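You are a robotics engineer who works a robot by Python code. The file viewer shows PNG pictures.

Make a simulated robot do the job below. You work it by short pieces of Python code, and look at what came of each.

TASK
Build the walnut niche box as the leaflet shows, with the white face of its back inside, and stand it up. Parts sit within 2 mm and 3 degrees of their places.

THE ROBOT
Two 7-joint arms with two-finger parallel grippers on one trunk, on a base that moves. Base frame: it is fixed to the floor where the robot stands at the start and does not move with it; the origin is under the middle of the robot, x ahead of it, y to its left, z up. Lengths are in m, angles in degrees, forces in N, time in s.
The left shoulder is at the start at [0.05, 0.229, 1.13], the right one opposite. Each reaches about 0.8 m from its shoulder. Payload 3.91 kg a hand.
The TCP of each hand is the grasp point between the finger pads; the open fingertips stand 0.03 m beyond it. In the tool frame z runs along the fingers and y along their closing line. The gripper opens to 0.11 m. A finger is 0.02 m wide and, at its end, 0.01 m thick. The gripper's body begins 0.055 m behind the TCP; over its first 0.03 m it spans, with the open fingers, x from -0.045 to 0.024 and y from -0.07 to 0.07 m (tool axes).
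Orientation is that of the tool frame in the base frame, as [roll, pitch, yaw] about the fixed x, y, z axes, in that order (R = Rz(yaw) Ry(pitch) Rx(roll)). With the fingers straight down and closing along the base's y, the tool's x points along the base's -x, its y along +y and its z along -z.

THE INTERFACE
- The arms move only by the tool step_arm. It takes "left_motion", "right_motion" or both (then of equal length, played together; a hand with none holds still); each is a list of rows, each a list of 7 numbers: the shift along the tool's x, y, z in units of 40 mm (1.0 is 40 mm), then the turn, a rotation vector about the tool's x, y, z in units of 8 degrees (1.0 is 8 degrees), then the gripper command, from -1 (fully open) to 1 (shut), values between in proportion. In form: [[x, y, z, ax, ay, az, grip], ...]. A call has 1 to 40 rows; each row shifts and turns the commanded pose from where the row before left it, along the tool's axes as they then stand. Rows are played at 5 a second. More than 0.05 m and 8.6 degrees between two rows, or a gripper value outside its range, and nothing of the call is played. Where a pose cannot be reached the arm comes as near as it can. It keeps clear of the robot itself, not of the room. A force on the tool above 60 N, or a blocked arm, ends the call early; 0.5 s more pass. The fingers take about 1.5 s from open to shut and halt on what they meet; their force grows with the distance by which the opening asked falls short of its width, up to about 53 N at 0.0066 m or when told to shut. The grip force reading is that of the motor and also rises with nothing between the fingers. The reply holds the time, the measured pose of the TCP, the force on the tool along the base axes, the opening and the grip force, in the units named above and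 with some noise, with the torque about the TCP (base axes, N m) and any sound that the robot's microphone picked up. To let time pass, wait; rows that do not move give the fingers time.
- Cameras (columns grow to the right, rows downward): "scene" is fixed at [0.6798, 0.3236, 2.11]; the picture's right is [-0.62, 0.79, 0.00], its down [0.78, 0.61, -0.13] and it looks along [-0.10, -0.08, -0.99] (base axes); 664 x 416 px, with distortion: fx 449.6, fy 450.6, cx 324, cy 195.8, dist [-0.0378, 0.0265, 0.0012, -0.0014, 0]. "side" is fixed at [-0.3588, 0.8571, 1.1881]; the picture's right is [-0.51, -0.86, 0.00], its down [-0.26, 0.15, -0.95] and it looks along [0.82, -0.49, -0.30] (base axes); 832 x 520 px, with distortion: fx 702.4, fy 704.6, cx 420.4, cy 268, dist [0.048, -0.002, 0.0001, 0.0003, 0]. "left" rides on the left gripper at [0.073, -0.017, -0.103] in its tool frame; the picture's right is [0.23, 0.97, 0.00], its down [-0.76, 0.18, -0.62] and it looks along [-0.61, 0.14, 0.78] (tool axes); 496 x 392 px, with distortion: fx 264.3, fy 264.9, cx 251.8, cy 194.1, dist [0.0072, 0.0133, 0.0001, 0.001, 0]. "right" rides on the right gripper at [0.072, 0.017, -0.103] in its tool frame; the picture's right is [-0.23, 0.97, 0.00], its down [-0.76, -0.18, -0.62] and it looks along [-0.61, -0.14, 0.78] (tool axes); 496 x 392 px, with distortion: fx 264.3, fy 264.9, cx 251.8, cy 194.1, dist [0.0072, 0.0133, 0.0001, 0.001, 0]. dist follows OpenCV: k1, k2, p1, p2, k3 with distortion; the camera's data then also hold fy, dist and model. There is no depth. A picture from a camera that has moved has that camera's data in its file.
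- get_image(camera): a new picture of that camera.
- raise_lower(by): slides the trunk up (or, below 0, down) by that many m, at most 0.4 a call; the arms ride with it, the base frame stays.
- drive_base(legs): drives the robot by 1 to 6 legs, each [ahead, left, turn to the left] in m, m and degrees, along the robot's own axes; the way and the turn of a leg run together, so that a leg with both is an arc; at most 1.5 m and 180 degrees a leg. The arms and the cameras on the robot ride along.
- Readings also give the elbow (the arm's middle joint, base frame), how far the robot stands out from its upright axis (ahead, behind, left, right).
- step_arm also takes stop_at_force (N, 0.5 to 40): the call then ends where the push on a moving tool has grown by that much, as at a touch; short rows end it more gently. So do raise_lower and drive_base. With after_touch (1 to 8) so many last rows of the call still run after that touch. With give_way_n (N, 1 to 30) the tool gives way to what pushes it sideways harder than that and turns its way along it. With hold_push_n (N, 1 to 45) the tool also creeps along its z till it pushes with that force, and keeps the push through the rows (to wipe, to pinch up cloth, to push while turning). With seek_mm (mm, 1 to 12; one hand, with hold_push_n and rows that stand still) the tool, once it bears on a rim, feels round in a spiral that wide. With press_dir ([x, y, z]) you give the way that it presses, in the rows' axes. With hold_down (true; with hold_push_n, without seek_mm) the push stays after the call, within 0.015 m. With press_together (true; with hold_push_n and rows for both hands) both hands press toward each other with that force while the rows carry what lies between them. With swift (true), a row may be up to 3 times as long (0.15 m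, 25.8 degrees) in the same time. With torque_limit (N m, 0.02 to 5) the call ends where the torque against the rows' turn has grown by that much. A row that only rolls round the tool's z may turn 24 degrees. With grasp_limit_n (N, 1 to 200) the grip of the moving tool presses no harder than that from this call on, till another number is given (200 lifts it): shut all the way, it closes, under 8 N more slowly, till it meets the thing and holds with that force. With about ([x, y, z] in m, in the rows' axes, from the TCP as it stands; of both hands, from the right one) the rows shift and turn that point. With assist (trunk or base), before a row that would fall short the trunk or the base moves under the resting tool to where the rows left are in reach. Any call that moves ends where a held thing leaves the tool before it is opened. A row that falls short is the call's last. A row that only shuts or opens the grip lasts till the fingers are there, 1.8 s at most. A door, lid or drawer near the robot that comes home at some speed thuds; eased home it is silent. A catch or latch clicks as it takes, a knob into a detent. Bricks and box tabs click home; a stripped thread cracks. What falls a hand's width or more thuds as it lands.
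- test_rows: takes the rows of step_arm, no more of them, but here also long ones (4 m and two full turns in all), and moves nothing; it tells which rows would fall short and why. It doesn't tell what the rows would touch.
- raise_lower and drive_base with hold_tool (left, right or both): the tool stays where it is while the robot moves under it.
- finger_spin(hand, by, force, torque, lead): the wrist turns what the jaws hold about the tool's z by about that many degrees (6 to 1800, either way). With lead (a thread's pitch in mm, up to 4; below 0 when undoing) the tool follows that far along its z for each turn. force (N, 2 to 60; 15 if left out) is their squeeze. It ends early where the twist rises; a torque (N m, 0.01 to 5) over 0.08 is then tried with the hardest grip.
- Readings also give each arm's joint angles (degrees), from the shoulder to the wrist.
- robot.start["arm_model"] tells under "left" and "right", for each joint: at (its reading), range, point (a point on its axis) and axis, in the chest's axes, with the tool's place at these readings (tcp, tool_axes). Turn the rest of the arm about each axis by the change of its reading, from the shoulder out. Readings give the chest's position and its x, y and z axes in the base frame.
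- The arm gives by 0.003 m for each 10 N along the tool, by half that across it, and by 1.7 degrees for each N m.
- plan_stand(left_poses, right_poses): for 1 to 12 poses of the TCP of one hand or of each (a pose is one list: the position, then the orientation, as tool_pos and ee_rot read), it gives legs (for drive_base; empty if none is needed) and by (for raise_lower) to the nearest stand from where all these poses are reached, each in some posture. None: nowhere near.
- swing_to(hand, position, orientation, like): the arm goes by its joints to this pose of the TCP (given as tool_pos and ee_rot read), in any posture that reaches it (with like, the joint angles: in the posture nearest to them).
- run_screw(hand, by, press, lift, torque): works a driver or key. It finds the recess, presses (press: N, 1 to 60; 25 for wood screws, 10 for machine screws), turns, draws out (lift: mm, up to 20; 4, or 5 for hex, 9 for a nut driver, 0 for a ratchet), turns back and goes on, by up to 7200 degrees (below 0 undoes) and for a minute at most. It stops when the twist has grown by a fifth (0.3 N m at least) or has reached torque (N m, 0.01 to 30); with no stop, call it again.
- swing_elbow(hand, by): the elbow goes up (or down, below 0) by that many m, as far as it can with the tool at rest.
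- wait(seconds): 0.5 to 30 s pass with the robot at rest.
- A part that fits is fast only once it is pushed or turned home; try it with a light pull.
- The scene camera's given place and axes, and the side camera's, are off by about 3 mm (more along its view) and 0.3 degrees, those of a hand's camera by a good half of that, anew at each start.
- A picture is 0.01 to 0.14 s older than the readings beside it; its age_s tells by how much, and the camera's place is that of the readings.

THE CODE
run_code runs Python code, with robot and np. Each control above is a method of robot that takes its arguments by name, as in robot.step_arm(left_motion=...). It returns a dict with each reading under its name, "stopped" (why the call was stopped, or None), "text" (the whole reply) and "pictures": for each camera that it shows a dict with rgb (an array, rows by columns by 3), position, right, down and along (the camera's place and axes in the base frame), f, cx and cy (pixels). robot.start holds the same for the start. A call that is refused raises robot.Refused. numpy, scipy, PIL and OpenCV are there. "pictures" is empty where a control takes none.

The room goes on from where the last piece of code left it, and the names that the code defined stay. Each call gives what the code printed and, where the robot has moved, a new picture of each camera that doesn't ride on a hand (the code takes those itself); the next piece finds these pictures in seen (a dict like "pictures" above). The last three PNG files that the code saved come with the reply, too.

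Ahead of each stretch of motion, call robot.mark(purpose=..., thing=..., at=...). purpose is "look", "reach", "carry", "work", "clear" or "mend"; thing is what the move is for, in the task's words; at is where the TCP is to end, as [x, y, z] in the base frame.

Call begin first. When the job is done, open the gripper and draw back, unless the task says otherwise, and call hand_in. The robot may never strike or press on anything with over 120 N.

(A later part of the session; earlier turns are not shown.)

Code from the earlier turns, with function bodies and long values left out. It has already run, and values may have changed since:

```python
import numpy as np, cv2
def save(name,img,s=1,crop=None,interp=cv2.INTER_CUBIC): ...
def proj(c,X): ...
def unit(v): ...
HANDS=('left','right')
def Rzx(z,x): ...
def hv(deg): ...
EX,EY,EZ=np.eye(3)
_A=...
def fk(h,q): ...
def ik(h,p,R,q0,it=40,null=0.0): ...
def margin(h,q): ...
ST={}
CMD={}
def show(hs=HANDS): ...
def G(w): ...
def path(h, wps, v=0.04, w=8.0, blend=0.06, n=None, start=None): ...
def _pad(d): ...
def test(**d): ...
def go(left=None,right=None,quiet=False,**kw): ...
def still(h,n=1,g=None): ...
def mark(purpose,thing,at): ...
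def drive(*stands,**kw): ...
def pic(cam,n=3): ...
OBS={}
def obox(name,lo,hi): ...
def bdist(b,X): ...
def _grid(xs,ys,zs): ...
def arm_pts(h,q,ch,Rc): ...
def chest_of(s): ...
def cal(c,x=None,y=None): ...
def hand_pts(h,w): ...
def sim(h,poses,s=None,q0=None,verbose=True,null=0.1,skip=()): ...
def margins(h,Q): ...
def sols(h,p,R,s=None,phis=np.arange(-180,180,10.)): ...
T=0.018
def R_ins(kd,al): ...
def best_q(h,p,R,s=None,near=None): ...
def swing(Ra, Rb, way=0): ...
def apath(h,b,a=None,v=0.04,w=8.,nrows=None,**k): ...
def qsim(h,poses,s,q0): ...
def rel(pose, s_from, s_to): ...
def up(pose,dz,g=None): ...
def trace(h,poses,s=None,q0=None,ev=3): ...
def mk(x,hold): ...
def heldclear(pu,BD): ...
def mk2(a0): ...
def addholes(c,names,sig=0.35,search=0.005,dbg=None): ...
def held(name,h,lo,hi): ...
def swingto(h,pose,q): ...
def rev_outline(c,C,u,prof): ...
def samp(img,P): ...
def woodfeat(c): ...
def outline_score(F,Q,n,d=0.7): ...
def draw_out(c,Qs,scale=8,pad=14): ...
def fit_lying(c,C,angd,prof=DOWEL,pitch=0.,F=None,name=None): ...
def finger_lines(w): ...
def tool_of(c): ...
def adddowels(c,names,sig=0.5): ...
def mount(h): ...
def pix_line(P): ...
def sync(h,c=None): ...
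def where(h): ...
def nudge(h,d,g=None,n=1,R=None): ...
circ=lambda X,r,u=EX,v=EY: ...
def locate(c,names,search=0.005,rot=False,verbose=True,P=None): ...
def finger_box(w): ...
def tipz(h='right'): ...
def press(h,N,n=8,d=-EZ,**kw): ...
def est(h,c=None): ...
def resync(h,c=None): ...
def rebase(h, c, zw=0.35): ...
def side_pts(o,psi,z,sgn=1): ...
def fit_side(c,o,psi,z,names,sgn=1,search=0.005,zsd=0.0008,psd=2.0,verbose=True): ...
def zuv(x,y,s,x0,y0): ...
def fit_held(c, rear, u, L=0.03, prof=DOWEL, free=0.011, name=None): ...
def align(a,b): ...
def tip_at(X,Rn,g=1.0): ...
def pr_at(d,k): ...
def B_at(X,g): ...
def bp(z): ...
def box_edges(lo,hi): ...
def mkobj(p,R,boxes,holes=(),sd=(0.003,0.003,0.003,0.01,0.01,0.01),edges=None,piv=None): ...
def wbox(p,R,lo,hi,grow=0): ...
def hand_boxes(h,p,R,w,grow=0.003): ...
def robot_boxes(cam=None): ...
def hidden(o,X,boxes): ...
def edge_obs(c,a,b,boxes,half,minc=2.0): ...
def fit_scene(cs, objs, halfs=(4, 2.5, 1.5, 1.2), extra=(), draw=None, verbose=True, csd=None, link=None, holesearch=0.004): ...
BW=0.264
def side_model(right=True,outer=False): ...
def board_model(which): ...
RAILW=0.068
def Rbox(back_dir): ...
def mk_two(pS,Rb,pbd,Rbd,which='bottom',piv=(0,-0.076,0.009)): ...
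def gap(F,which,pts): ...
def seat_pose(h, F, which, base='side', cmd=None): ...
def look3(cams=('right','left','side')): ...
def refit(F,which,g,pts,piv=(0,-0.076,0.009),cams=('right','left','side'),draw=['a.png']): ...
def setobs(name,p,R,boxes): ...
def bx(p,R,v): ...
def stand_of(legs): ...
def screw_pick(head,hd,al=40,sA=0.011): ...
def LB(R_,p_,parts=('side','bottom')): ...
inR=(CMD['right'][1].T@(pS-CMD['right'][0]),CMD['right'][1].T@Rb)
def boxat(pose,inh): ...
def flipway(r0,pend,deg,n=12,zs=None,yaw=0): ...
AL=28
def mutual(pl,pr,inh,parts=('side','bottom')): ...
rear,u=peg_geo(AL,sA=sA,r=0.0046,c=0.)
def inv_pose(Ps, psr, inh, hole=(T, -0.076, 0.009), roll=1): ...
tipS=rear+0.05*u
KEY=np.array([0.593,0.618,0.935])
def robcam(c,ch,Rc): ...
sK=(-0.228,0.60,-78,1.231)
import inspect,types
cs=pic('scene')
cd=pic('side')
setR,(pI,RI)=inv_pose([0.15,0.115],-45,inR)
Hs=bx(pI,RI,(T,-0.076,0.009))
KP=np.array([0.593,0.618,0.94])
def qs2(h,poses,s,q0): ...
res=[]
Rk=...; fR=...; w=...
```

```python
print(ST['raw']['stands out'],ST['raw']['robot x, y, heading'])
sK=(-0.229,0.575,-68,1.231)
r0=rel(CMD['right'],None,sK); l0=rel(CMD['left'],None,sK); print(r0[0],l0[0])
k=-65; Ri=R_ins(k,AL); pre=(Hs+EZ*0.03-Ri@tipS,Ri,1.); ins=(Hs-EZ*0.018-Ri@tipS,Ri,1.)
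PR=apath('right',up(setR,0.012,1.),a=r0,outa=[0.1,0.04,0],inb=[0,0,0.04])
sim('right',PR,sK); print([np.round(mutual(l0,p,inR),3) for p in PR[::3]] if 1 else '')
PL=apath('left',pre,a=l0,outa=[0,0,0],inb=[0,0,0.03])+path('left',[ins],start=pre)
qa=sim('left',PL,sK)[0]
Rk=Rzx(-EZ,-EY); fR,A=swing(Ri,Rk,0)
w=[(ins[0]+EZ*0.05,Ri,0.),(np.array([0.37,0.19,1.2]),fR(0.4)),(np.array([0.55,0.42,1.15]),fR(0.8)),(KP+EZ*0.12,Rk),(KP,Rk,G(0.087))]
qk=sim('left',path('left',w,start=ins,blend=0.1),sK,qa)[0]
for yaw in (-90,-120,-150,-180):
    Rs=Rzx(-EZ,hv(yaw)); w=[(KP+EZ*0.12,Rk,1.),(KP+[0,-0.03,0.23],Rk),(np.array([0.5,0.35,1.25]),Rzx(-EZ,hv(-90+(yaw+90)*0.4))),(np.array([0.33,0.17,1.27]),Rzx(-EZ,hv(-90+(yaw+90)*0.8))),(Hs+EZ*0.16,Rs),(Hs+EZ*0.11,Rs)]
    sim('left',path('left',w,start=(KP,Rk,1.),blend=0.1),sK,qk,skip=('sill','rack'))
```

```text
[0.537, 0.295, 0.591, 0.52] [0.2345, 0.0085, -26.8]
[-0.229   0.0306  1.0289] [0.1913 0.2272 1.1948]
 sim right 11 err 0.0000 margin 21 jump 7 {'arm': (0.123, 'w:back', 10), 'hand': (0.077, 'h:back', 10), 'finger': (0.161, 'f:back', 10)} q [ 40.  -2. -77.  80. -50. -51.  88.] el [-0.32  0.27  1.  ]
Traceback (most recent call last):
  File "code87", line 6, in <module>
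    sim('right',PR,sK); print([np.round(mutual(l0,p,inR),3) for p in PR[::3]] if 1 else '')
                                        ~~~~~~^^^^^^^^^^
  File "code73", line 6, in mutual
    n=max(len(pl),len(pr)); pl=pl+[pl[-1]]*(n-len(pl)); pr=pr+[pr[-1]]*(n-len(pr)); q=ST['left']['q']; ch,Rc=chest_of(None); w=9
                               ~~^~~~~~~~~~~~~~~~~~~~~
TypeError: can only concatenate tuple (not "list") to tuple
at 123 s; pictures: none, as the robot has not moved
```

```python
src='''
PARTS={'side':((0,-0.14,0),(T,0,0.2)),'bottom':((-BW,-0.14,0),(0,0,T)),'top':((-BW,-0.122,0.2-T),(0,0,0.2)),'rail':((-BW,-0.14,0.2-RAILW),(0,-0.122,0.2)),'left':((-BW-T,-0.14,0),(-BW,0,0.2))}
def part_pts(n,step=0.02):
    lo,hi=PARTS[n]; return _grid(*[np.linspace(a,b,max(2,int(np.ceil((b-a)/step))+1)) for a,b in zip(lo,hi)])
def arm_cloud(h,q,ch,Rc,pose):
    ua,fa,wr=arm_pts(h,q,ch,Rc); F,B=hand_pts(h,(1-pose[2])*0.055); p,R=pose[:2]
    return {'upper':(ua,0.065),'fore':(fa,0.05),'wrist':(wr,0.05),'hand':(B@R.T+p,0),'finger':(F@R.T+p,0)}
def chk(left=None,right=None,s=None,q0=None,hold=None,skip=(),verbose=True):
    # hold: (hand, pose of the box frame in that hand, parts)
    ch,Rc=chest_of(s); d={'left':left or [rel(CMD['left'],None,s)],'right':right or [rel(CMD['right'],None,s)]}; d,n=_pad(d)
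    q={h:(q0 or {}).get(h,ST[h]['q']) for h in HANDS}; best={}; info={h:[0,999,0,-99] for h in HANDS}
    def note(k,v,w):
        if v<best.get(k,(9,))[0]: best[k]=(round(float(v),3),w)
    for i in range(n):
        C={}
        for h in HANDS:
            p,R,g=d[h][i]; qo=q[h]; q[h],e=ik(h,Rc.T@(p-ch),Rc.T@R,q[h],null=0.1 if len(set(id(x) for x in d[h][max(0,i-1):i+1]))>1 or i==0 else 0)
            info[h]=[max(info[h][0],e),min(info[h][1],margin(h,q[h])),max(info[h][2],np.abs(q[h]-qo).max()),max(info[h][3],q[h][1])]
            C[h]=arm_cloud(h,q[h],ch,Rc,d[h][i])
            for nm,(X,r) in C[h].items():
                for o,b in OBS.items():
                    if o not in skip: note(h[0]+'-'+('arm' if r else nm),bdist(b,X).min()-r,(nm,o,i))
        for a,(X,r) in C['left'].items():
            for b,(Y,r2) in C['right'].items(): note('l-r',np.linalg.norm(X[:,None]-Y[None],axis=2).min()-r-r2,(a,b,i))
        if hold:
            h,inh,parts=hold; p,R=boxat(d[h][i],inh)
            for nm in parts:
                X=part_pts(nm)@R.T+p
                for o,b in OBS.items():
                    if o not in skip: note('load-'+('table' if o=='table' else 'obs'),bdist(b,X).min(),(nm,o,i))
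                note('load-trunk',np.linalg.norm((X-ch)[:,:2],axis=1).min()-0.17,(nm,i))
                b=wbox(p,R,*PARTS[nm])
                for hh in HANDS:
                    for a,(Y,r) in C[hh].items():
                        if hh!=h or r: note('load-'+hh[0],bdist(b,Y).min()-r,(nm,a,i))
    if verbose:
        for h in HANDS: print(' ',h,'n',n,'err %.4f margin %.0f jump %.0f j2max %.0f'%tuple(info[h]),'q',q[h].round(0),'el',(Rc@fk(h,q[h])[2][3]+ch).round(2))
        print('  ',best)
    return q
'''
open('/workdir/lib10.py','w').write(src); exec(src)
print(boxat(setR,inR)[0],pI)
HL=('right',inR,('side','bottom'))
q=chk(right=PR,s=sK,hold=HL)
PL=apath('left',pre,a=l0,outa=[0,0,0],inb=[0,0,0.03])+path('left',[ins],start=pre)
SR=[(setR[0],setR[1],1.)]
q=chk(left=PL,right=SR,s=sK,hold=HL,q0=q)
Rk=Rzx(-EZ,-EY); fR,A=swing(Ri,Rk,0)
w=[(ins[0]+EZ*0.05,Ri,0.),(np.array([0.37,0.19,1.2]),fR(0.4)),(np.array([0.55,0.42,1.15]),fR(0.8)),(KP+EZ*0.12,Rk),(KP,Rk,G(0.087))]
qk=chk(left=path('left',w,start=ins,blend=0.1),right=SR,s=sK,hold=HL,q0=q)
for yaw in (-90,-120,-150,-180):
    Rs=Rzx(-EZ,hv(yaw)); w=[(KP+EZ*0.12,Rk,1.),(KP+[0,-0.03,0.23],Rk),(np.array([0.5,0.35,1.25]),Rzx(-EZ,hv(-90+(yaw+90)*0.4))),(np.array([0.33,0.17,1.27]),Rzx(-EZ,hv(-90+(yaw+90)*0.8))),(Hs+EZ*0.16,Rs),(Hs+EZ*0.11,Rs)]
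    chk(left=path('left',w,start=(KP,Rk,1.),blend=0.1),right=SR,s=sK,hold=HL,q0=qk,skip=('sill','rack'))
```

```text
[0.1026 0.1751 1.0643] [0.1026 0.1751 1.0643]
  left n 11 err 0.0000 margin 12 jump 1 j2max 79 q [ 101.   79.  -89.  132. -126.   51. -128.] el [0.31 0.66 1.25]
  right n 11 err 0.0000 margin 21 jump 7 j2max 46 q [ 40.  -2. -77.  80. -50. -51.  88.] el [-0.32  0.27  1.  ]
   {'l-arm': (0.149, ('upper', 'leaflet', 0)), 'l-hand': (0.276, ('hand', 'leaflet', 10)), 'l-finger': (0.328, ('finger', 'leaflet', 10)), 'r-arm': (0.123, ('wrist', 'back', 10)), 'r-hand': (0.077, ('hand', 'back', 10)), 'r-finger': (0.161, ('finger', 'back', 10)), 'l-r': (0.159, ('finger', 'hand', 9)), 'load-table': (0.012, ('bottom', 'table', 10)), 'load-obs': (0.028, ('bottom', 'back', 10)), 'load-trunk': (0.316, ('bottom', 4)), 'load-l': (0.11, ('side', 'finger', 10)), 'load-r': (0.06, ('bottom', 'wrist', 0))}
  left n 7 err 0.0000 margin 12 jump 11 j2max 74 q [ 113.   43. -123.  122. -152.   67.  -75.] el [0.27 0.48 1.32]
  right n 7 err 0.0000 margin 21 jump 2 j2max -2 q [ 39.  -2. -77.  78. -52. -50.  90.] el [-0.32  0.27  0.99]
   {'l-arm': (0.153, ('upper', 'leaflet', 0)), 'l-hand': (0.251, ('hand', 'back', 6)), 'l-finger': (0.282, ('finger', 'back', 6)), 'r-arm': (0.111, ('wrist', 'back', 6)), 'r-hand': (0.065, ('hand', 'back', 6)), 'r-finger': (0.149, ('finger', 'back', 6)), 'l-r': (0.047, ('hand', 'hand', 6)), 'load-table': (0.0, ('bottom', 'table', 0)), 'load-obs': (0.028, ('bottom', 'back', 0)), 'load-trunk': (0.35, ('bottom', 6)), 'load-l': (0.006, ('side', 'finger', 6)), 'load-r': (0.06, ('bottom', 'wrist', 0))}
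  left n 28 err 0.0000 margin 16 jump 9 j2max 87 q [ 70.  81. -97.  30. -67.  74. -76.] el [0.31 0.67 1.21]
  right n 28 err 0.0000 margin 21 jump 0 j2max -2 q [ 39.  -2. -77.  78. -52. -50.  90.] el [-0.32  0.27  0.99]
   {'l-arm': (0.042, ('wrist', 'drivers', 27)), 'l-hand': (0.029, ('hand', 'drivers', 27)), 'l-finger': (0.006, ('finger', 'sill', 27)), 'r-arm': (0.111, ('wrist', 'back', 27)), 'r-hand': (0.065, ('hand', 'back', 27)), 'r-finger': (0.149, ('finger', 'back', 27)), 'l-r': (0.066, ('hand', 'wrist', 0)), 'load-table': (0.0, ('bottom', 'table', 0)), 'load-obs': (0.028, ('bottom', 'back', 0)), 'load-trunk': (0.35, ('bottom', 27)), 'load-l': (0.026, ('side', 'finger', 0)), 'load-r': (0.06, ('bottom', 'wrist', 0))}
  left n 26 err 0.0000 margin 9 jump 15 j2max 87 q [ 119.   23. -115.   62.  -61.   92.   12.] el [0.2  0.41 1.36]
  right n 26 err 0.0000 margin 21 jump 0 j2max -2 q [ 39.  -2. -77.  78. -53. -50.  90.] el [-0.32  0.27  0.99]
   {'l-arm': (0.059, ('wrist', 'drivers', 0)), 'l-hand': (0.033, ('hand', 'drivers', 0)), 'l-finger': (0.042, ('finger', 'drivers', 0)), 'r-arm': (0.111, ('wrist', 'back', 25)), 'r-hand': (0.065, ('hand', 'back', 25)), 'r-finger': (0.149, ('finger', 'back', 25)), 'l-r': (0.166, ('finger', 'hand', 25)), 'load-table': (0.0, ('bottom', 'table', 0)), 'load-obs': (0.028, ('bottom', 'back', 0)), 'load-trunk': (0.35, ('bottom', 25)), 'load-l': (0.08, ('side', 'finger', 25)), 'load-r': (0.06, ('bottom', 'wrist', 0))}
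  left n 26 err 0.0000 margin 9 jump 15 j2max 87 q [ 119.   23. -115.   62.  -61.   92.  -18.] el [0.2  0.41 1.36]
  right n 26 err 0.0000 margin 21 jump 0 j2max -2 q [ 39.  -2. -77.  78. -53. -50.  90.] el [-0.32  0.27  0.99]
   {'l-arm': (0.059, ('wrist', 'drivers', 0)), 'l-hand': (0.033, ('hand', 'drivers', 0)), 'l-finger': (0.042, ('finger', 'drivers', 0)), 'r-arm': (0.111, ('wrist', 'back', 25)), 'r-hand': (0.065, ('hand', 'back', 25)), 'r-finger': (0.149, ('finger', 'back', 25)), 'l-r': (0.167, ('finger', 'hand', 25)), 'load-table': (0.0, ('bottom', 'table', 0)), 'load-obs': (0.028, ('bottom', 'back', 0)), 'load-trunk': (0.35, ('bottom', 25)), 'load-l': (0.08, ('side', 'finger', 25)), 'load-r': (0.06, ('bottom', 'wrist', 0))}
  left n 26 err 0.0000 margin 9 jump 15 j2max 87 q [ 119.   23. -114.   62.  -61.   92.  -48.] el [0.2  0.41 1.36]
  right n 26 err 0.0000 margin 21 jump 0 j2max -2 q [ 39.  -2. -77.  78. -53. -50.  90.] el [-0.32  0.27  0.99]
   {'l-arm': (0.059, ('wrist', 'drivers', 0)), 'l-hand': (0.033, ('hand', 'drivers', 0)), 'l-finger': (0.042, ('finger', 'drivers', 0)), 'r-arm': (0.111, ('wrist', 'back', 25)), 'r-hand': (0.065, ('hand', 'back', 25)), 'r-finger': (0.149, ('finger', 'back', 25)), 'l-r': (0.167, ('finger', 'hand', 25)), 'load-table': (0.0, ('bottom', 'table', 0)), 'load-obs': (0.028, ('bottom', 'back', 0)), 'load-trunk': (0.35, ('bottom', 25)), 'load-l': (0.08, ('side', 'finger', 25)), 'load-r': (0.06, ('bottom', 'wrist', 0))}
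  left n 26 err 0.0000 margin 9 jump 15 j2max 87 q [ 118.   23. -114.   62.  -61.   92.  -78.] el [0.2  0.41 1.36]
  right n 26 err 0.0000 margin 21 jump 0 j2max -2 q [ 39.  -2. -77.  78. -53. -50.  90.] el [-0.32  0.27  0.99]
   {'l-arm': (0.059, ('wrist', 'drivers', 0)), 'l-hand': (0.033, ('hand', 'drivers', 0)), 'l-finger': (0.042, ('finger', 'drivers', 0)), 'r-arm': (0.111, ('wrist', 'back', 25)), 'r-hand': (0.065, ('hand', 'back', 25)), 'r-finger': (0.149, ('finger', 'back', 25)), 'l-r': (0.166, ('finger', 'hand', 25)), 'load-table': (0.0, ('bottom', 'table', 0)), 'load-obs': (0.028, ('bottom', 'back', 0)), 'load-trunk': (0.35, ('bottom', 25)), 'load-l': (0.08, ('side', 'finger', 25)), 'load-r': (0.06, ('bottom', 'wrist', 0))}
at 123 s; pictures: none, as the robot has not moved
```

```python
mark('carry','right side with bottom',setR[0])
r=drive(sK[:3])
PR=apath('right',up(setR,0.012,1.),outa=[0.1,0.04,0],inb=[0,0,0.04])
chk(right=PR,hold=HL); test(right=PR)
```

```text
t 125.0 stopped None chest [-0.2283  0.5738  1.2297] head -68.2 {'stops so far': 1}
  left p [0.1919 0.2248 1.1959] z [ 0.103 -0.875 -0.473] x [-0.05   0.47  -0.881] err mm [ 0.8 -0.2  2.5] deg [-0.2  0.1 -0.2]
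     F [-1.   0.  -0.7] M [0.04 0.01 0.03] w 0.0054 gf 53.1 q [ 101.   79.  -90.  132. -126.   51. -128.] el [0.312 0.654 1.248]
  right p [-0.2299  0.03    1.0296] z [ 0.293 -0.956 -0.003] x [-0.003  0.002 -1.   ] err mm [-0.2  0.4  2.3] deg [0. 0. 0.]
     F [ 0.7  0.7 -7.8] M [ 0.43 -0.17  0.02] w 0.018 gf 52.8 q [ 34.  50. -68. 121. -42. -70.  93.] el [-0.583  0.242  1.054]
  left n 11 err 0.0000 margin 12 jump 1 j2max 79 q [ 101.   79.  -89.  132. -126.   51. -128.] el [0.31 0.65 1.24]
  right n 11 err 0.0000 margin 21 jump 7 j2max 46 q [ 40.  -2. -77.  80. -50. -51.  87.] el [-0.32  0.26  1.  ]
   {'l-arm': (0.148, ('upper', 'leaflet', 0)), 'l-hand': (0.276, ('hand', 'leaflet', 10)), 'l-finger': (0.328, ('finger', 'leaflet', 10)), 'r-arm': (0.123, ('wrist', 'back', 10)), 'r-hand': (0.077, ('hand', 'back', 10)), 'r-finger': (0.161, ('finger', 'back', 10)), 'l-r': (0.158, ('finger', 'hand', 9)), 'load-table': (0.012, ('bottom', 'table', 10)), 'load-obs': (0.028, ('bottom', 'back', 10)), 'load-trunk': (0.315, ('bottom', 4)), 'load-l': (0.108, ('side', 'finger', 10)), 'load-r': (0.06, ('bottom', 'wrist', 0))}
test(11 rows): every row is in reach
at 125 s; pictures: scene, side
```

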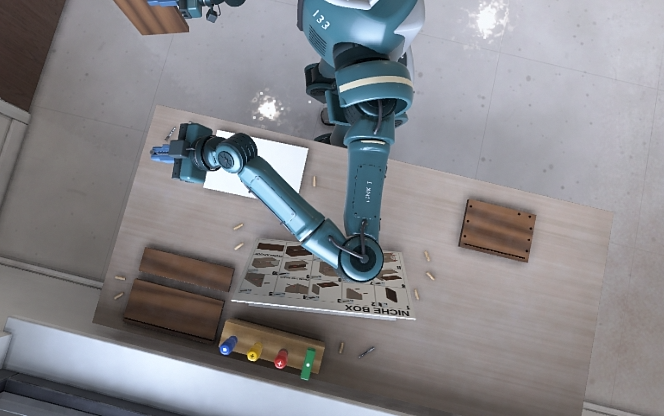

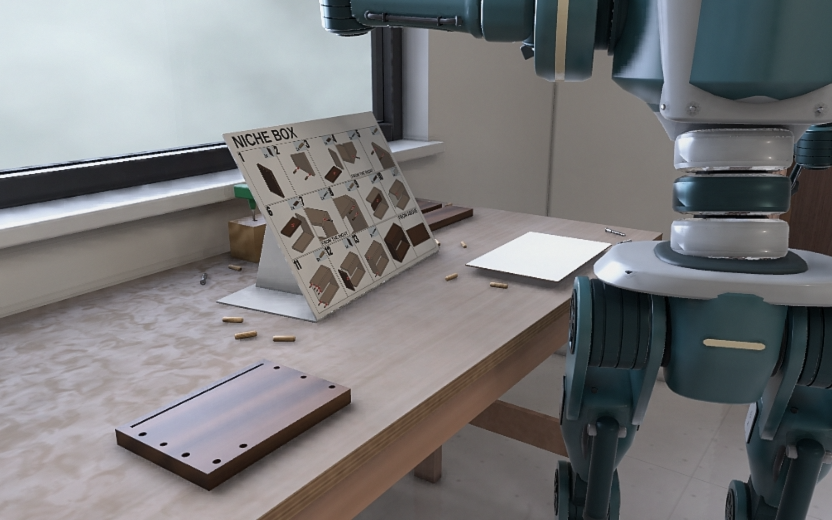

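```python
obox('s2',[0.05,0.055,0.8],[0.106,0.085,0.811]); obox('s3',[0.02,0.105,0.8],[0.043,0.165,0.811])
preL=(Hs+EZ*0.042-Ri@tipS,Ri,1.)
PR=apath('right',up(setR,0.012,1.),outa=[0.1,0.04,0],inb=[0,0,0.04],nrows=12)
PL=still('left',3)+apath('left',preL,outa=[0,0,0.01],inb=[0,0,0.02],nrows=9)
chk(left=PL,right=PR,hold=HL)
if test(left=PL,right=PR):
    mark('carry','right side with bottom, and screw',setR[0])
    go(left=PL+[PL[-1]]*2,right=PR+[PR[-1]]*2)
    cl,cr,cd,cs=pic('left'),pic('right'),pic('side'),pic('scene')
    save('a.png',cl['rgb'],2.5); save('b.png',cr['rgb'],2.5)
```

```text
left n 12 err 0.0000 margin 12 jump 5 j2max 79 q [ 106.   48. -102.  122. -143.   74.  -92.] el [0.29 0.5  1.29]
  right n 12 err 0.0000 margin 21 jump 6 j2max 47 q [ 40.  -2. -76.  80. -50. -51.  87.] el [-0.32  0.27  1.  ]
   {'l-arm': (0.148, ('upper', 'leaflet', 0)), 'l-hand': (0.276, ('hand', 'leaflet', 2)), 'l-finger': (0.328, ('finger', 'leaflet', 2)), 'r-arm': (0.123, ('wrist', 'back', 11)), 'r-hand': (0.077, ('hand', 'back', 11)), 'r-finger': (0.161, ('finger', 'back', 11)), 'l-r': (0.088, ('hand', 'hand', 10)), 'load-table': (0.012, ('bottom', 'table', 11)), 'load-obs': (0.024, ('bottom', 's2', 9)), 'load-trunk': (0.315, ('bottom', 5)), 'load-l': (0.048, ('side', 'finger', 10)), 'load-r': (0.06, ('bottom', 'wrist', 0))}
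test(12 rows): every row is in reach
t 128.0 stopped None chest [-0.227   0.5747  1.2312] head -68.2 {'left_mean force': [0.07, 0.15, 0.04], 'right_mean force': [0.21, -0.23, -7.83], "left joints allow a turn about the tool's z of": [110.0, -300.0], "right joints allow a turn about the tool's z of": [90.0, -310.0], 'stops so far': 1}
  left p [0.1384 0.1386 1.1738] z [ 0.371 -0.802 -0.468] x [-0.197  0.424 -0.884] err mm [-0.4 -0.5  2.3] deg [-0.1  0.  -0.2]
     F [-0.5  0.3 -0.7] M [0.02 0.02 0.  ] w 0.0054 gf 53.0 q [  97.   49.  -92.  122. -146.   78.  -97.] el [0.29  0.494 1.256]
  right p [0.1153 0.1528 0.9924] z [ 0.709 -0.706 -0.002] x [-0.002  0.    -1.   ] err mm [0.5 0.7 1.5] deg [ 0.   0.1 -0.1]
     F [ 0.3  0.3 -7.3] M [ 0.44  0.05 -0.01] w 0.018 gf 53.1 q [ 44.  -1. -82.  80. -46. -55.  90.] el [-0.316  0.25   1.009]
at 128 s; pictures: scene, side, a.png, b.png
```

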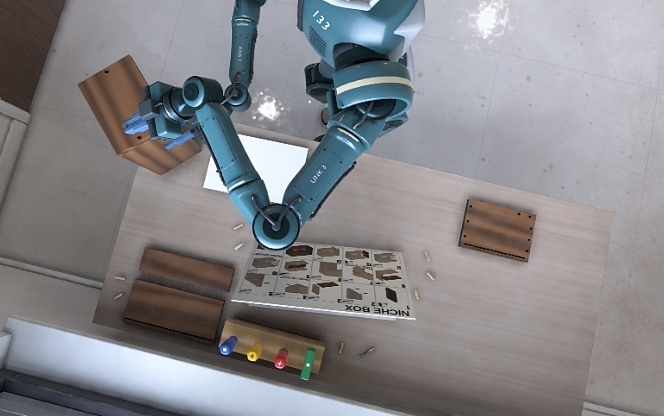

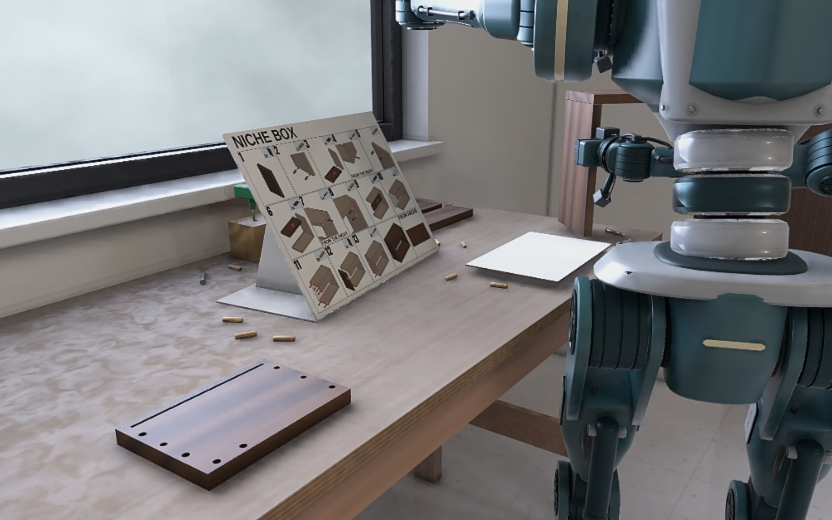

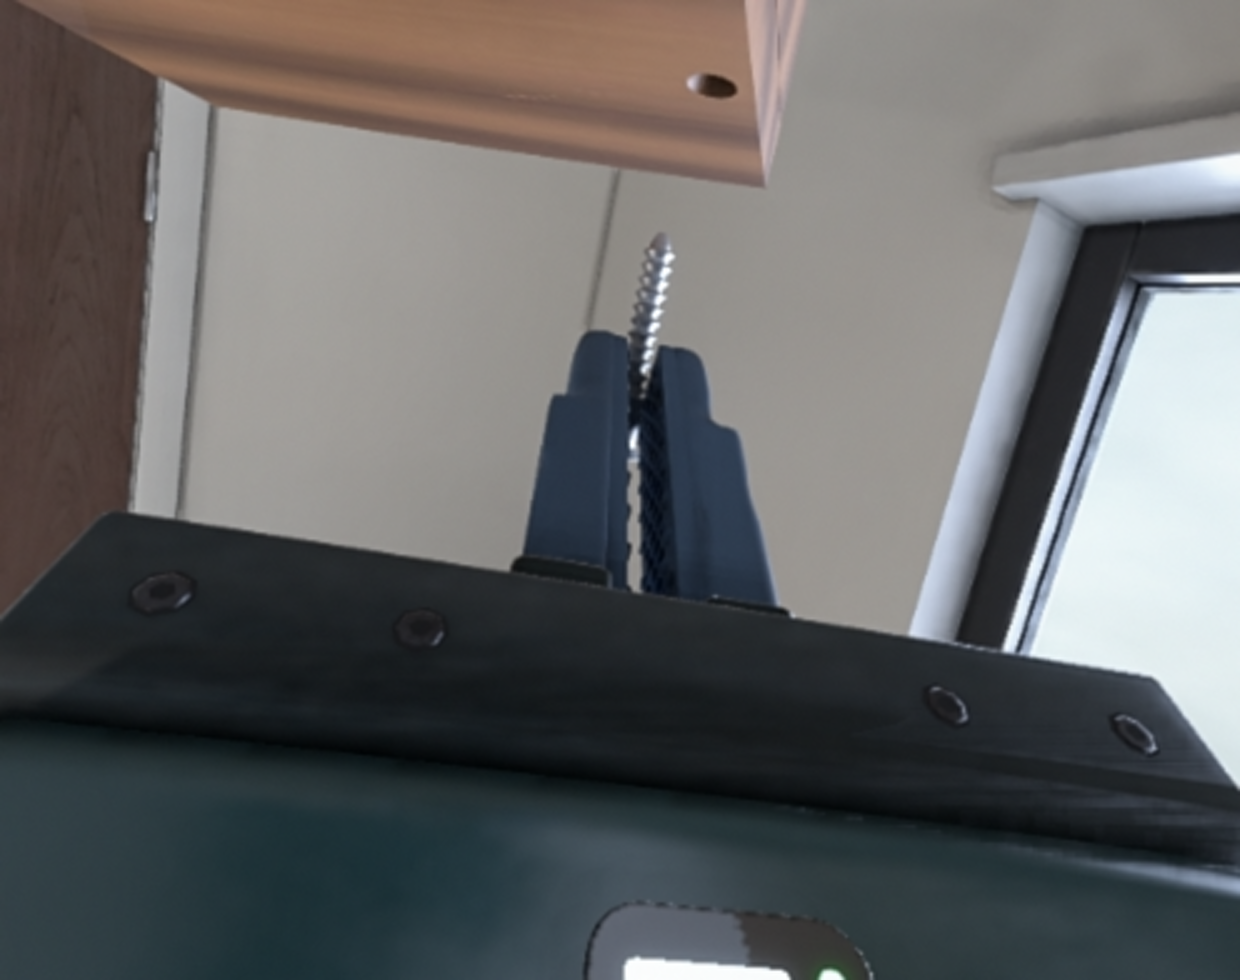

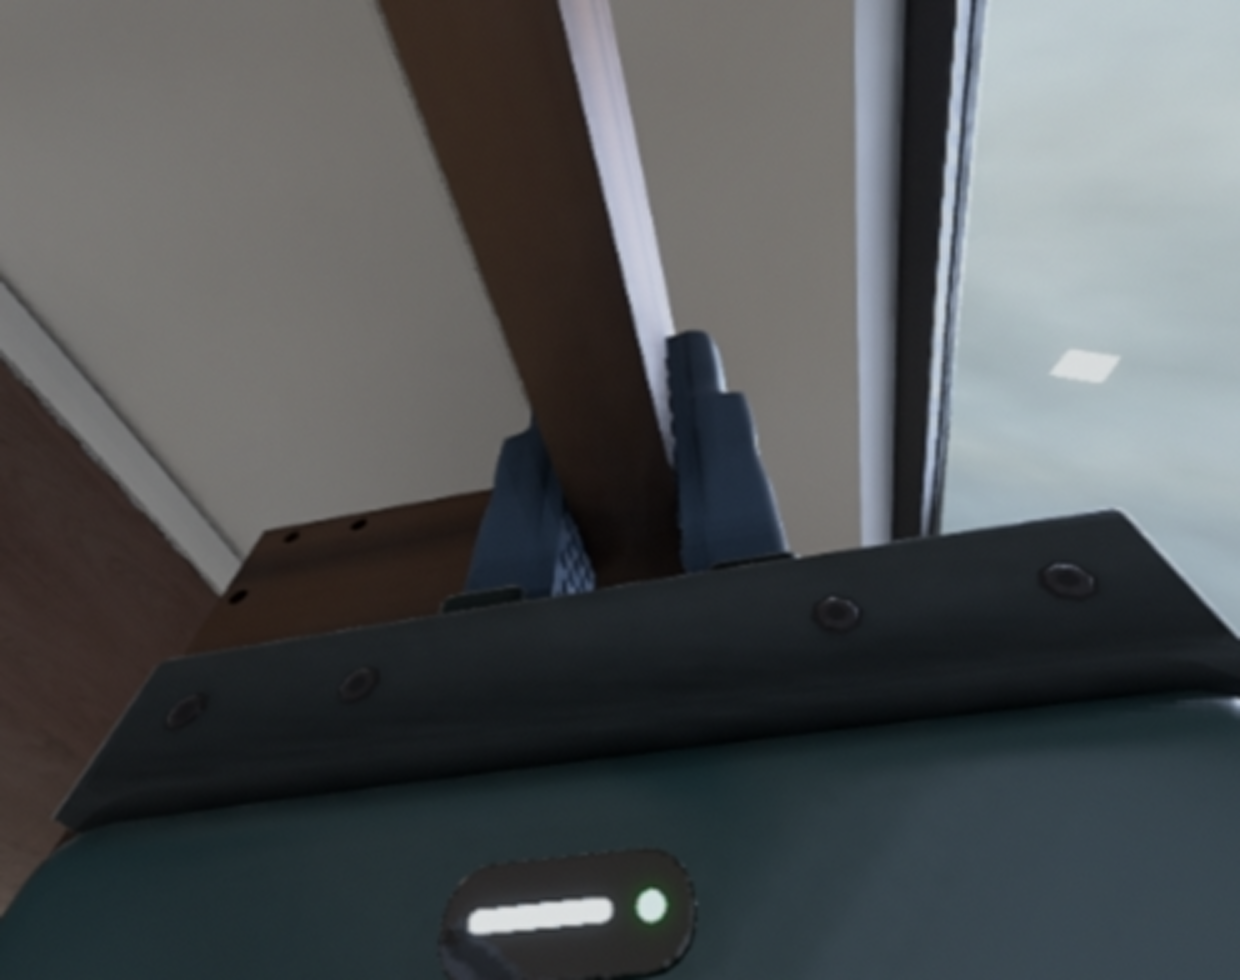

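```python
for h in HANDS: CMD[h]=(CMD[h][0]+[0.0002,0.0003,0.0018],CMD[h][1],1.)
c=CMD['right']; PRd=[(c[0]-EZ*d,c[1],1.) for d in (0.004,0.008,0.011,0.013,0.015,0.0165,0.018,0.0185,0.0185,0.0185)]
mark('carry','right side with bottom',PRd[-1][0])
go(right=PRd)
cl,cr,cd,cs=pic('left'),pic('right'),pic('side'),pic('scene')
pe,Re=boxat((ST['right']['p'],CMD['right'][1]),inR); print(pe,Re.round(3))
Lm=mkobj(pe,Re,[PARTS['side'],PARTS['bottom']],holes=[((T,-0.076,0.009),(1,0,0),0.0036),((T,-0.065,0.191),(1,0,0),0.0036)],piv=(T,-0.076,0.009),sd=(0.002,0.002,0.001,0.006,0.006,0.01))
F,cc=fit_scene([cl,cr,cd,cs],{'L':Lm},draw=['a.png',None,None,'b.png'])
Hs=bx(*F['L'],(T,-0.076,0.009)); print(Hs,F['L'][1].round(3))
```

```text
t 130.1 stopped None chest [-0.228   0.5749  1.2317] head -68.2 {'left_mean force': [0.25, 0.29, -0.12], 'right_mean force': [-0.06, -1.19, 7.93], "right joints allow a turn about the tool's z of": [90.0, -310.0], 'stops so far': 1}
  right p [0.1161 0.152  0.9792] z [ 0.711 -0.703 -0.002] x [-0.005 -0.002 -1.   ] err mm [ 1.  -0.4  5. ] deg [-0.1  0.3  0.1]
     F [-0.4 -1.8  7.1] M [0.51 0.36 0.01] w 0.018 gf 52.9 q [ 43.  -2. -82.  78. -49. -53.  93.] el [-0.315  0.256  1.007]
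[0.1039 0.175  1.0645] [[ 0.    -0.707 -0.707]
 [-0.     0.707 -0.707]
 [ 1.    -0.     0.   ]]
L moved [ 0.3  2.6 -0.8] [0.34 0.32 0.25] sd [0.5 0.5 0.5] [0.09 0.08 0.05]
 cams [('left', [-0.8, 1.8, -1.1]), ('right', [2.2, -3.0, 2.0]), ('side', [-1.2, 0.0, -0.5]), ('scene', [-1.0, 1.1, 0.0])]
 fits [('left', 'L', 26, 0.3), ('right', 'L', 43, 0.3), ('side', 'L', 36, 0.5), ('scene', 'L', 26, 0.4)]
[0.1516 0.1175 1.0817] [[ 0.006 -0.71  -0.704]
 [-0.006  0.704 -0.71 ]
 [ 1.     0.008 -0.   ]]
at 130 s; pictures: scene, side, a.png, b.png
```

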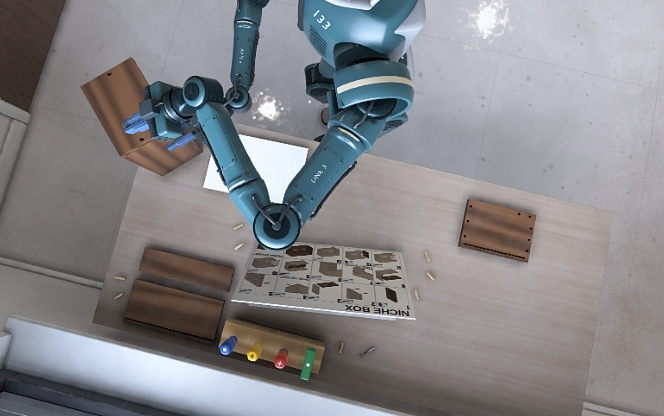

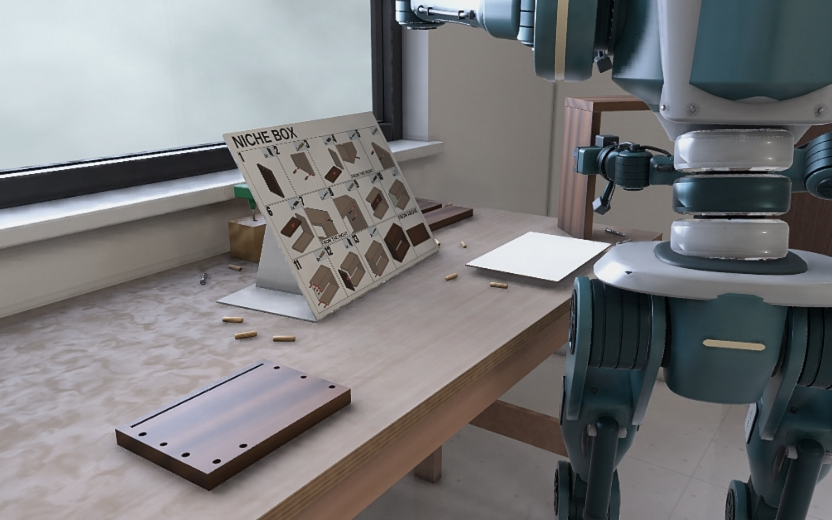

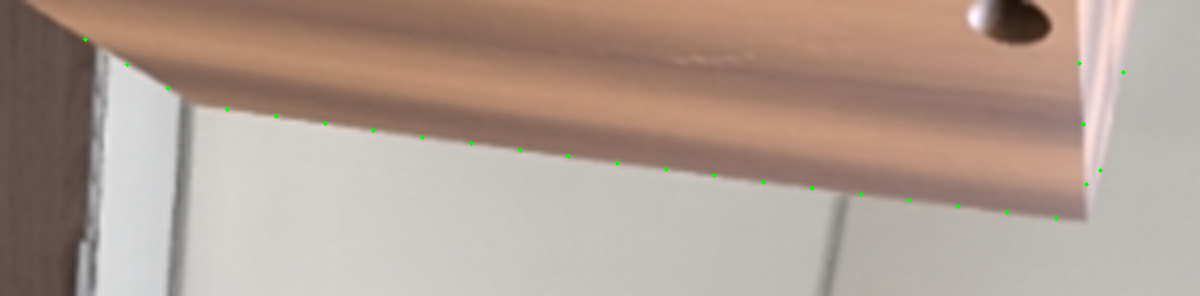

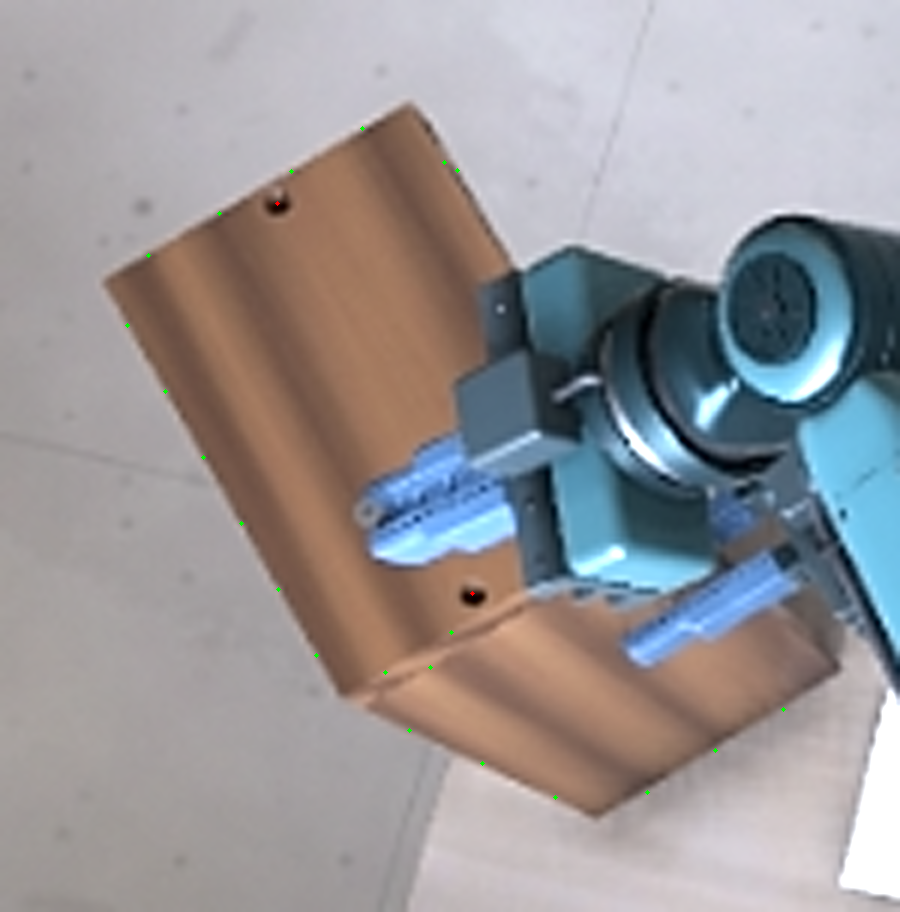

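```python
SCREW=[(0.0,0.005),(0.001,0.005),(0.003,0.0035),(0.044,0.0035),(0.05,0.0012)]
def screw_lines(c,p,R,rear,u,L=0.05):
    out=[]; uw=R@u; a=unit(np.cross(uw,[0.3,0.5,0.1])); b=np.cross(uw,a)
    for s,r in ((0,0.005),(L-0.005,0.0035),(L,0.0012)): out.append(proj(c,circ(p+R@(rear+s*u),r,a,b)))
    return out
c=cal(cl); tp,tR=tool_of(c)
print('tool',tp,ST['left']['p'],CMD['left'][0])
Hc=Hs-(cc[0]['position']-c['position'])
save('a.png',draw_out(c,screw_lines(c,tp,tR,rear,u)+[proj(c,circ(Hc,0.004)),proj(cc[0],circ(Hs,0.0035))],scale=6))
c2=cal(cs); save('b.png',draw_out(c2,screw_lines(c2,tp,tR,rear,u)[:1]+[proj(c2,circ(Hs,0.004))],scale=16))
print('tip',tp+tR@tipS,'hole',Hc,'u',tR@u)
```

```text
tool [0.1368 0.1367 1.1729] [0.1375 0.1394 1.1734] [0.139  0.1394 1.1733]
tip [0.1481 0.1125 1.1257] hole [0.1524 0.1158 1.0828] u [ 0.0016 -0.0009 -1.    ]
at 130 s; pictures: a.png, b.png
```

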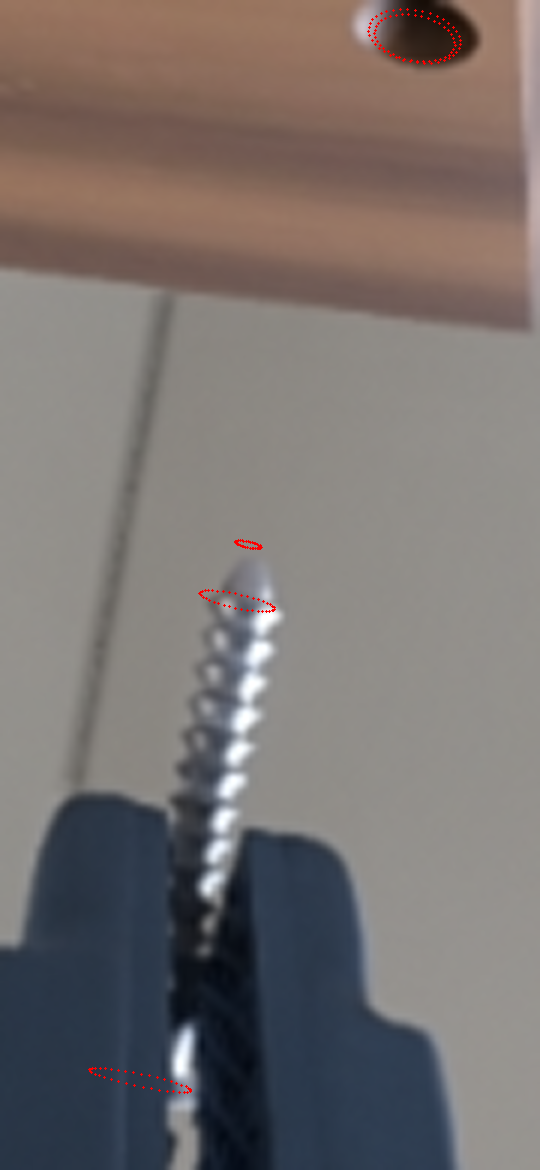

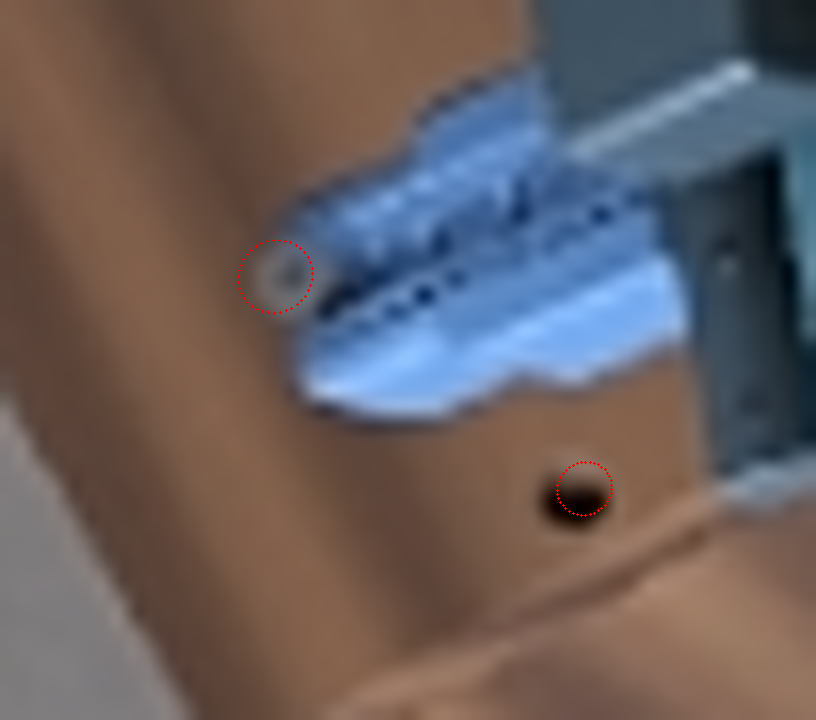

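```python
kk=hv(-65); nn=hv(25)
d=nn*0.0048+kk*(-0.0014)
c=CMD['left']; tgt=(c[0]+d-EZ*0.037,c[1],1.)
mark('carry','screw',tgt[0]-EZ*0.024)
go(left=path('left',[tgt],v=0.015)+[tgt]*2)
cl,cs=pic('left'),pic('scene')
c=cal(cl); tp,tR=tool_of(c); tipw=tp+tR@tipS
Lm=mkobj(*F['L'],[PARTS['side'],PARTS['bottom']],piv=(T,-0.076,0.009),sd=(0.001,0.001,0.0005,0.002,0.002,0.003))
F2,cc=fit_scene([cl],{'L':Lm},csd={'left':[0.0015]*3+[0.002]*3})
Hc=bx(*F2['L'],(T,-0.076,0.009))-(cc[0]['position']-c['position'])
save('a.png',draw_out(c,screw_lines(c,tp,tR,rear,u)[1:]+[proj(c,circ(Hc,0.0055))],scale=12,pad=25))
print('tip',tipw,'hole',Hc,'lat',(Hc-tipw)@nn,'along',(Hc-tipw)@kk,'CMD tip',CMD['left'][0]+CMD['left'][1]@tipS,'Hs',Hs)
```

```text
t 131.4 stopped None chest [-0.228   0.5749  1.2316] head -68.2 {'left_mean force': [0.17, -0.1, -0.53], 'right_mean force': [-0.36, -1.76, 6.56], "left joints allow a turn about the tool's z of": [110.0, -290.0], 'stops so far': 1}
  left p [0.1425 0.1426 1.1364] z [ 0.371 -0.803 -0.466] x [-0.196  0.423 -0.885] err mm [-0.3 -0.1  0.1] deg [-0.2 -0.1 -0.2]
     F [ 0.1  0.3 -0.3] M [-0.01 -0.03 -0.01] w 0.0054 gf 53.2 q [  92.   50.  -94.  123. -152.   76.  -94.] el [0.291 0.499 1.236]
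L moved [ 0.6 -0.1  0.2] [-0.02 -0.08 -0.09] sd [0.9 0.9 0.5] [0.09 0.1  0.12]
 cams [('left', [-1.3, 0.3, -1.5])]
 fits [('left', 'L', 45, 0.6)]
tip [0.1539 0.1166 1.0897] hole [0.1534 0.1171 1.0834] lat -0.00012756741634854712 along -0.0006940773594394801 CMD tip [0.154  0.1186 1.0891] Hs [0.1516 0.1175 1.0817]
at 131 s; pictures: scene, side, a.png
```

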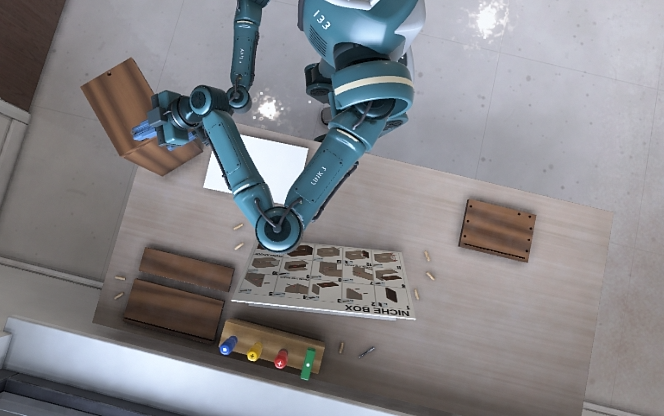

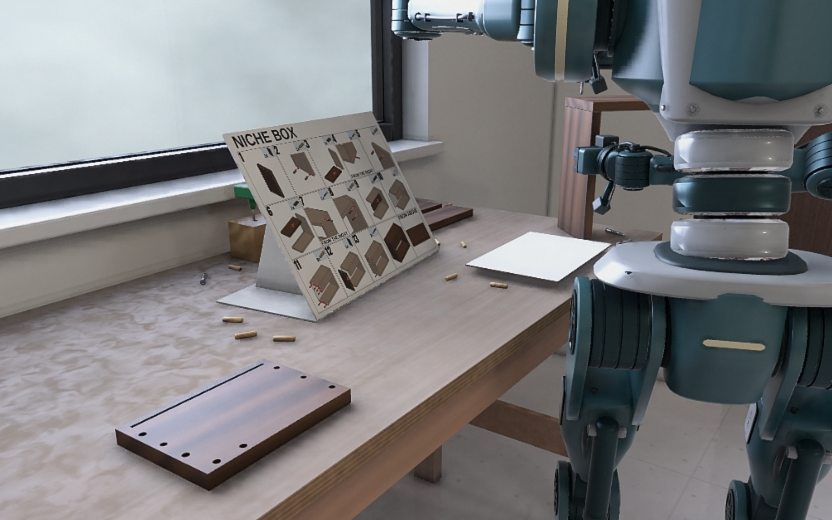

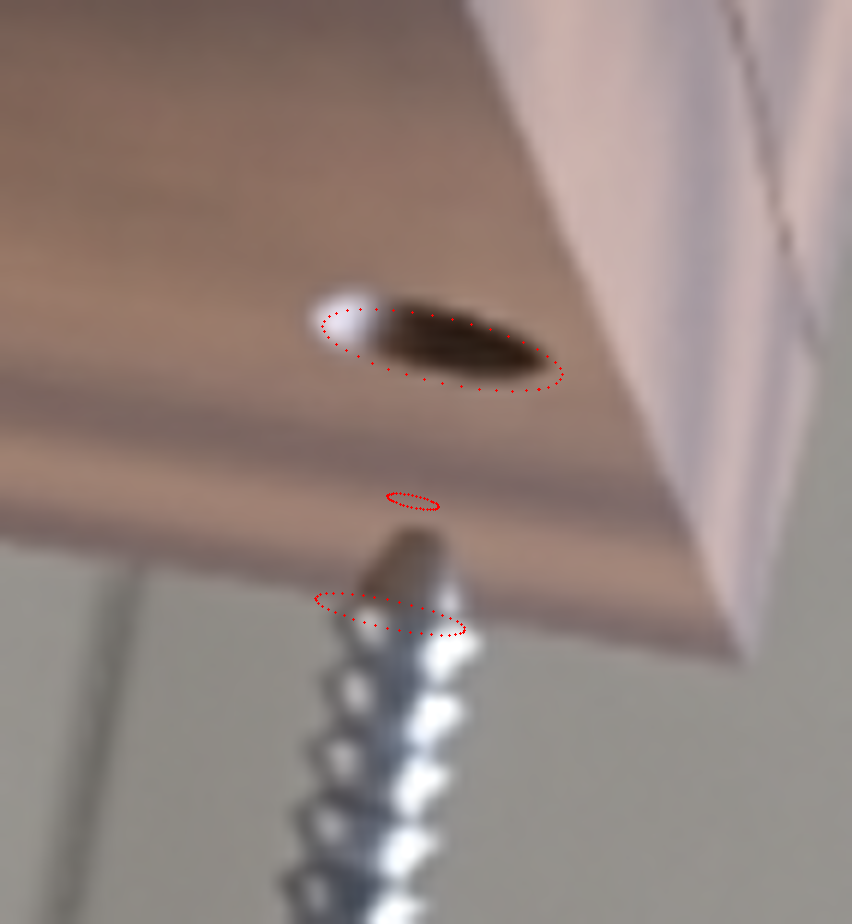

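```python
c=CMD['left']; p0=c[0]+nn*(-0.0012)+kk*(-0.0005)
Pi=[(p0-EZ*d,c[1],1.) for d in (0.002,0.006,0.010,0.014,0.018,0.021,0.024,0.026,0.028,0.029,0.029,0.029)]
mark('carry','screw',Pi[-1][0])
go(left=Pi,stop_at_force=7)
print('descent',(p0-ST['left']['p'])*1e3)
cl=pic('left'); save('a.png',cl['rgb'],5,crop=(170,40,350,220))
```

```text
t 134.0 stopped None chest [-0.2281  0.575   1.2316] head -68.2 {'left_mean force': [1.56, -0.73, 1.23], 'right_mean force': [-1.45, -1.15, 6.83], "left joints allow a turn about the tool's z of": [110.0, -280.0], 'stops so far': 1}
  left p [0.1402 0.1423 1.1089] z [ 0.37  -0.804 -0.465] x [-0.194  0.422 -0.885] err mm [-1.2 -0.4  1.6] deg [-0.3 -0.1 -0.3]
     F [ 1.3 -0.8  0.9] M [-0.03 -0.05  0.01] w 0.0054 gf 53.4 q [  89.   50.  -96.  123. -157.   75.  -92.] el [0.29  0.499 1.228]
descent [ 1.2396  0.3814 27.4112]
at 134 s; pictures: scene, side, a.png
```

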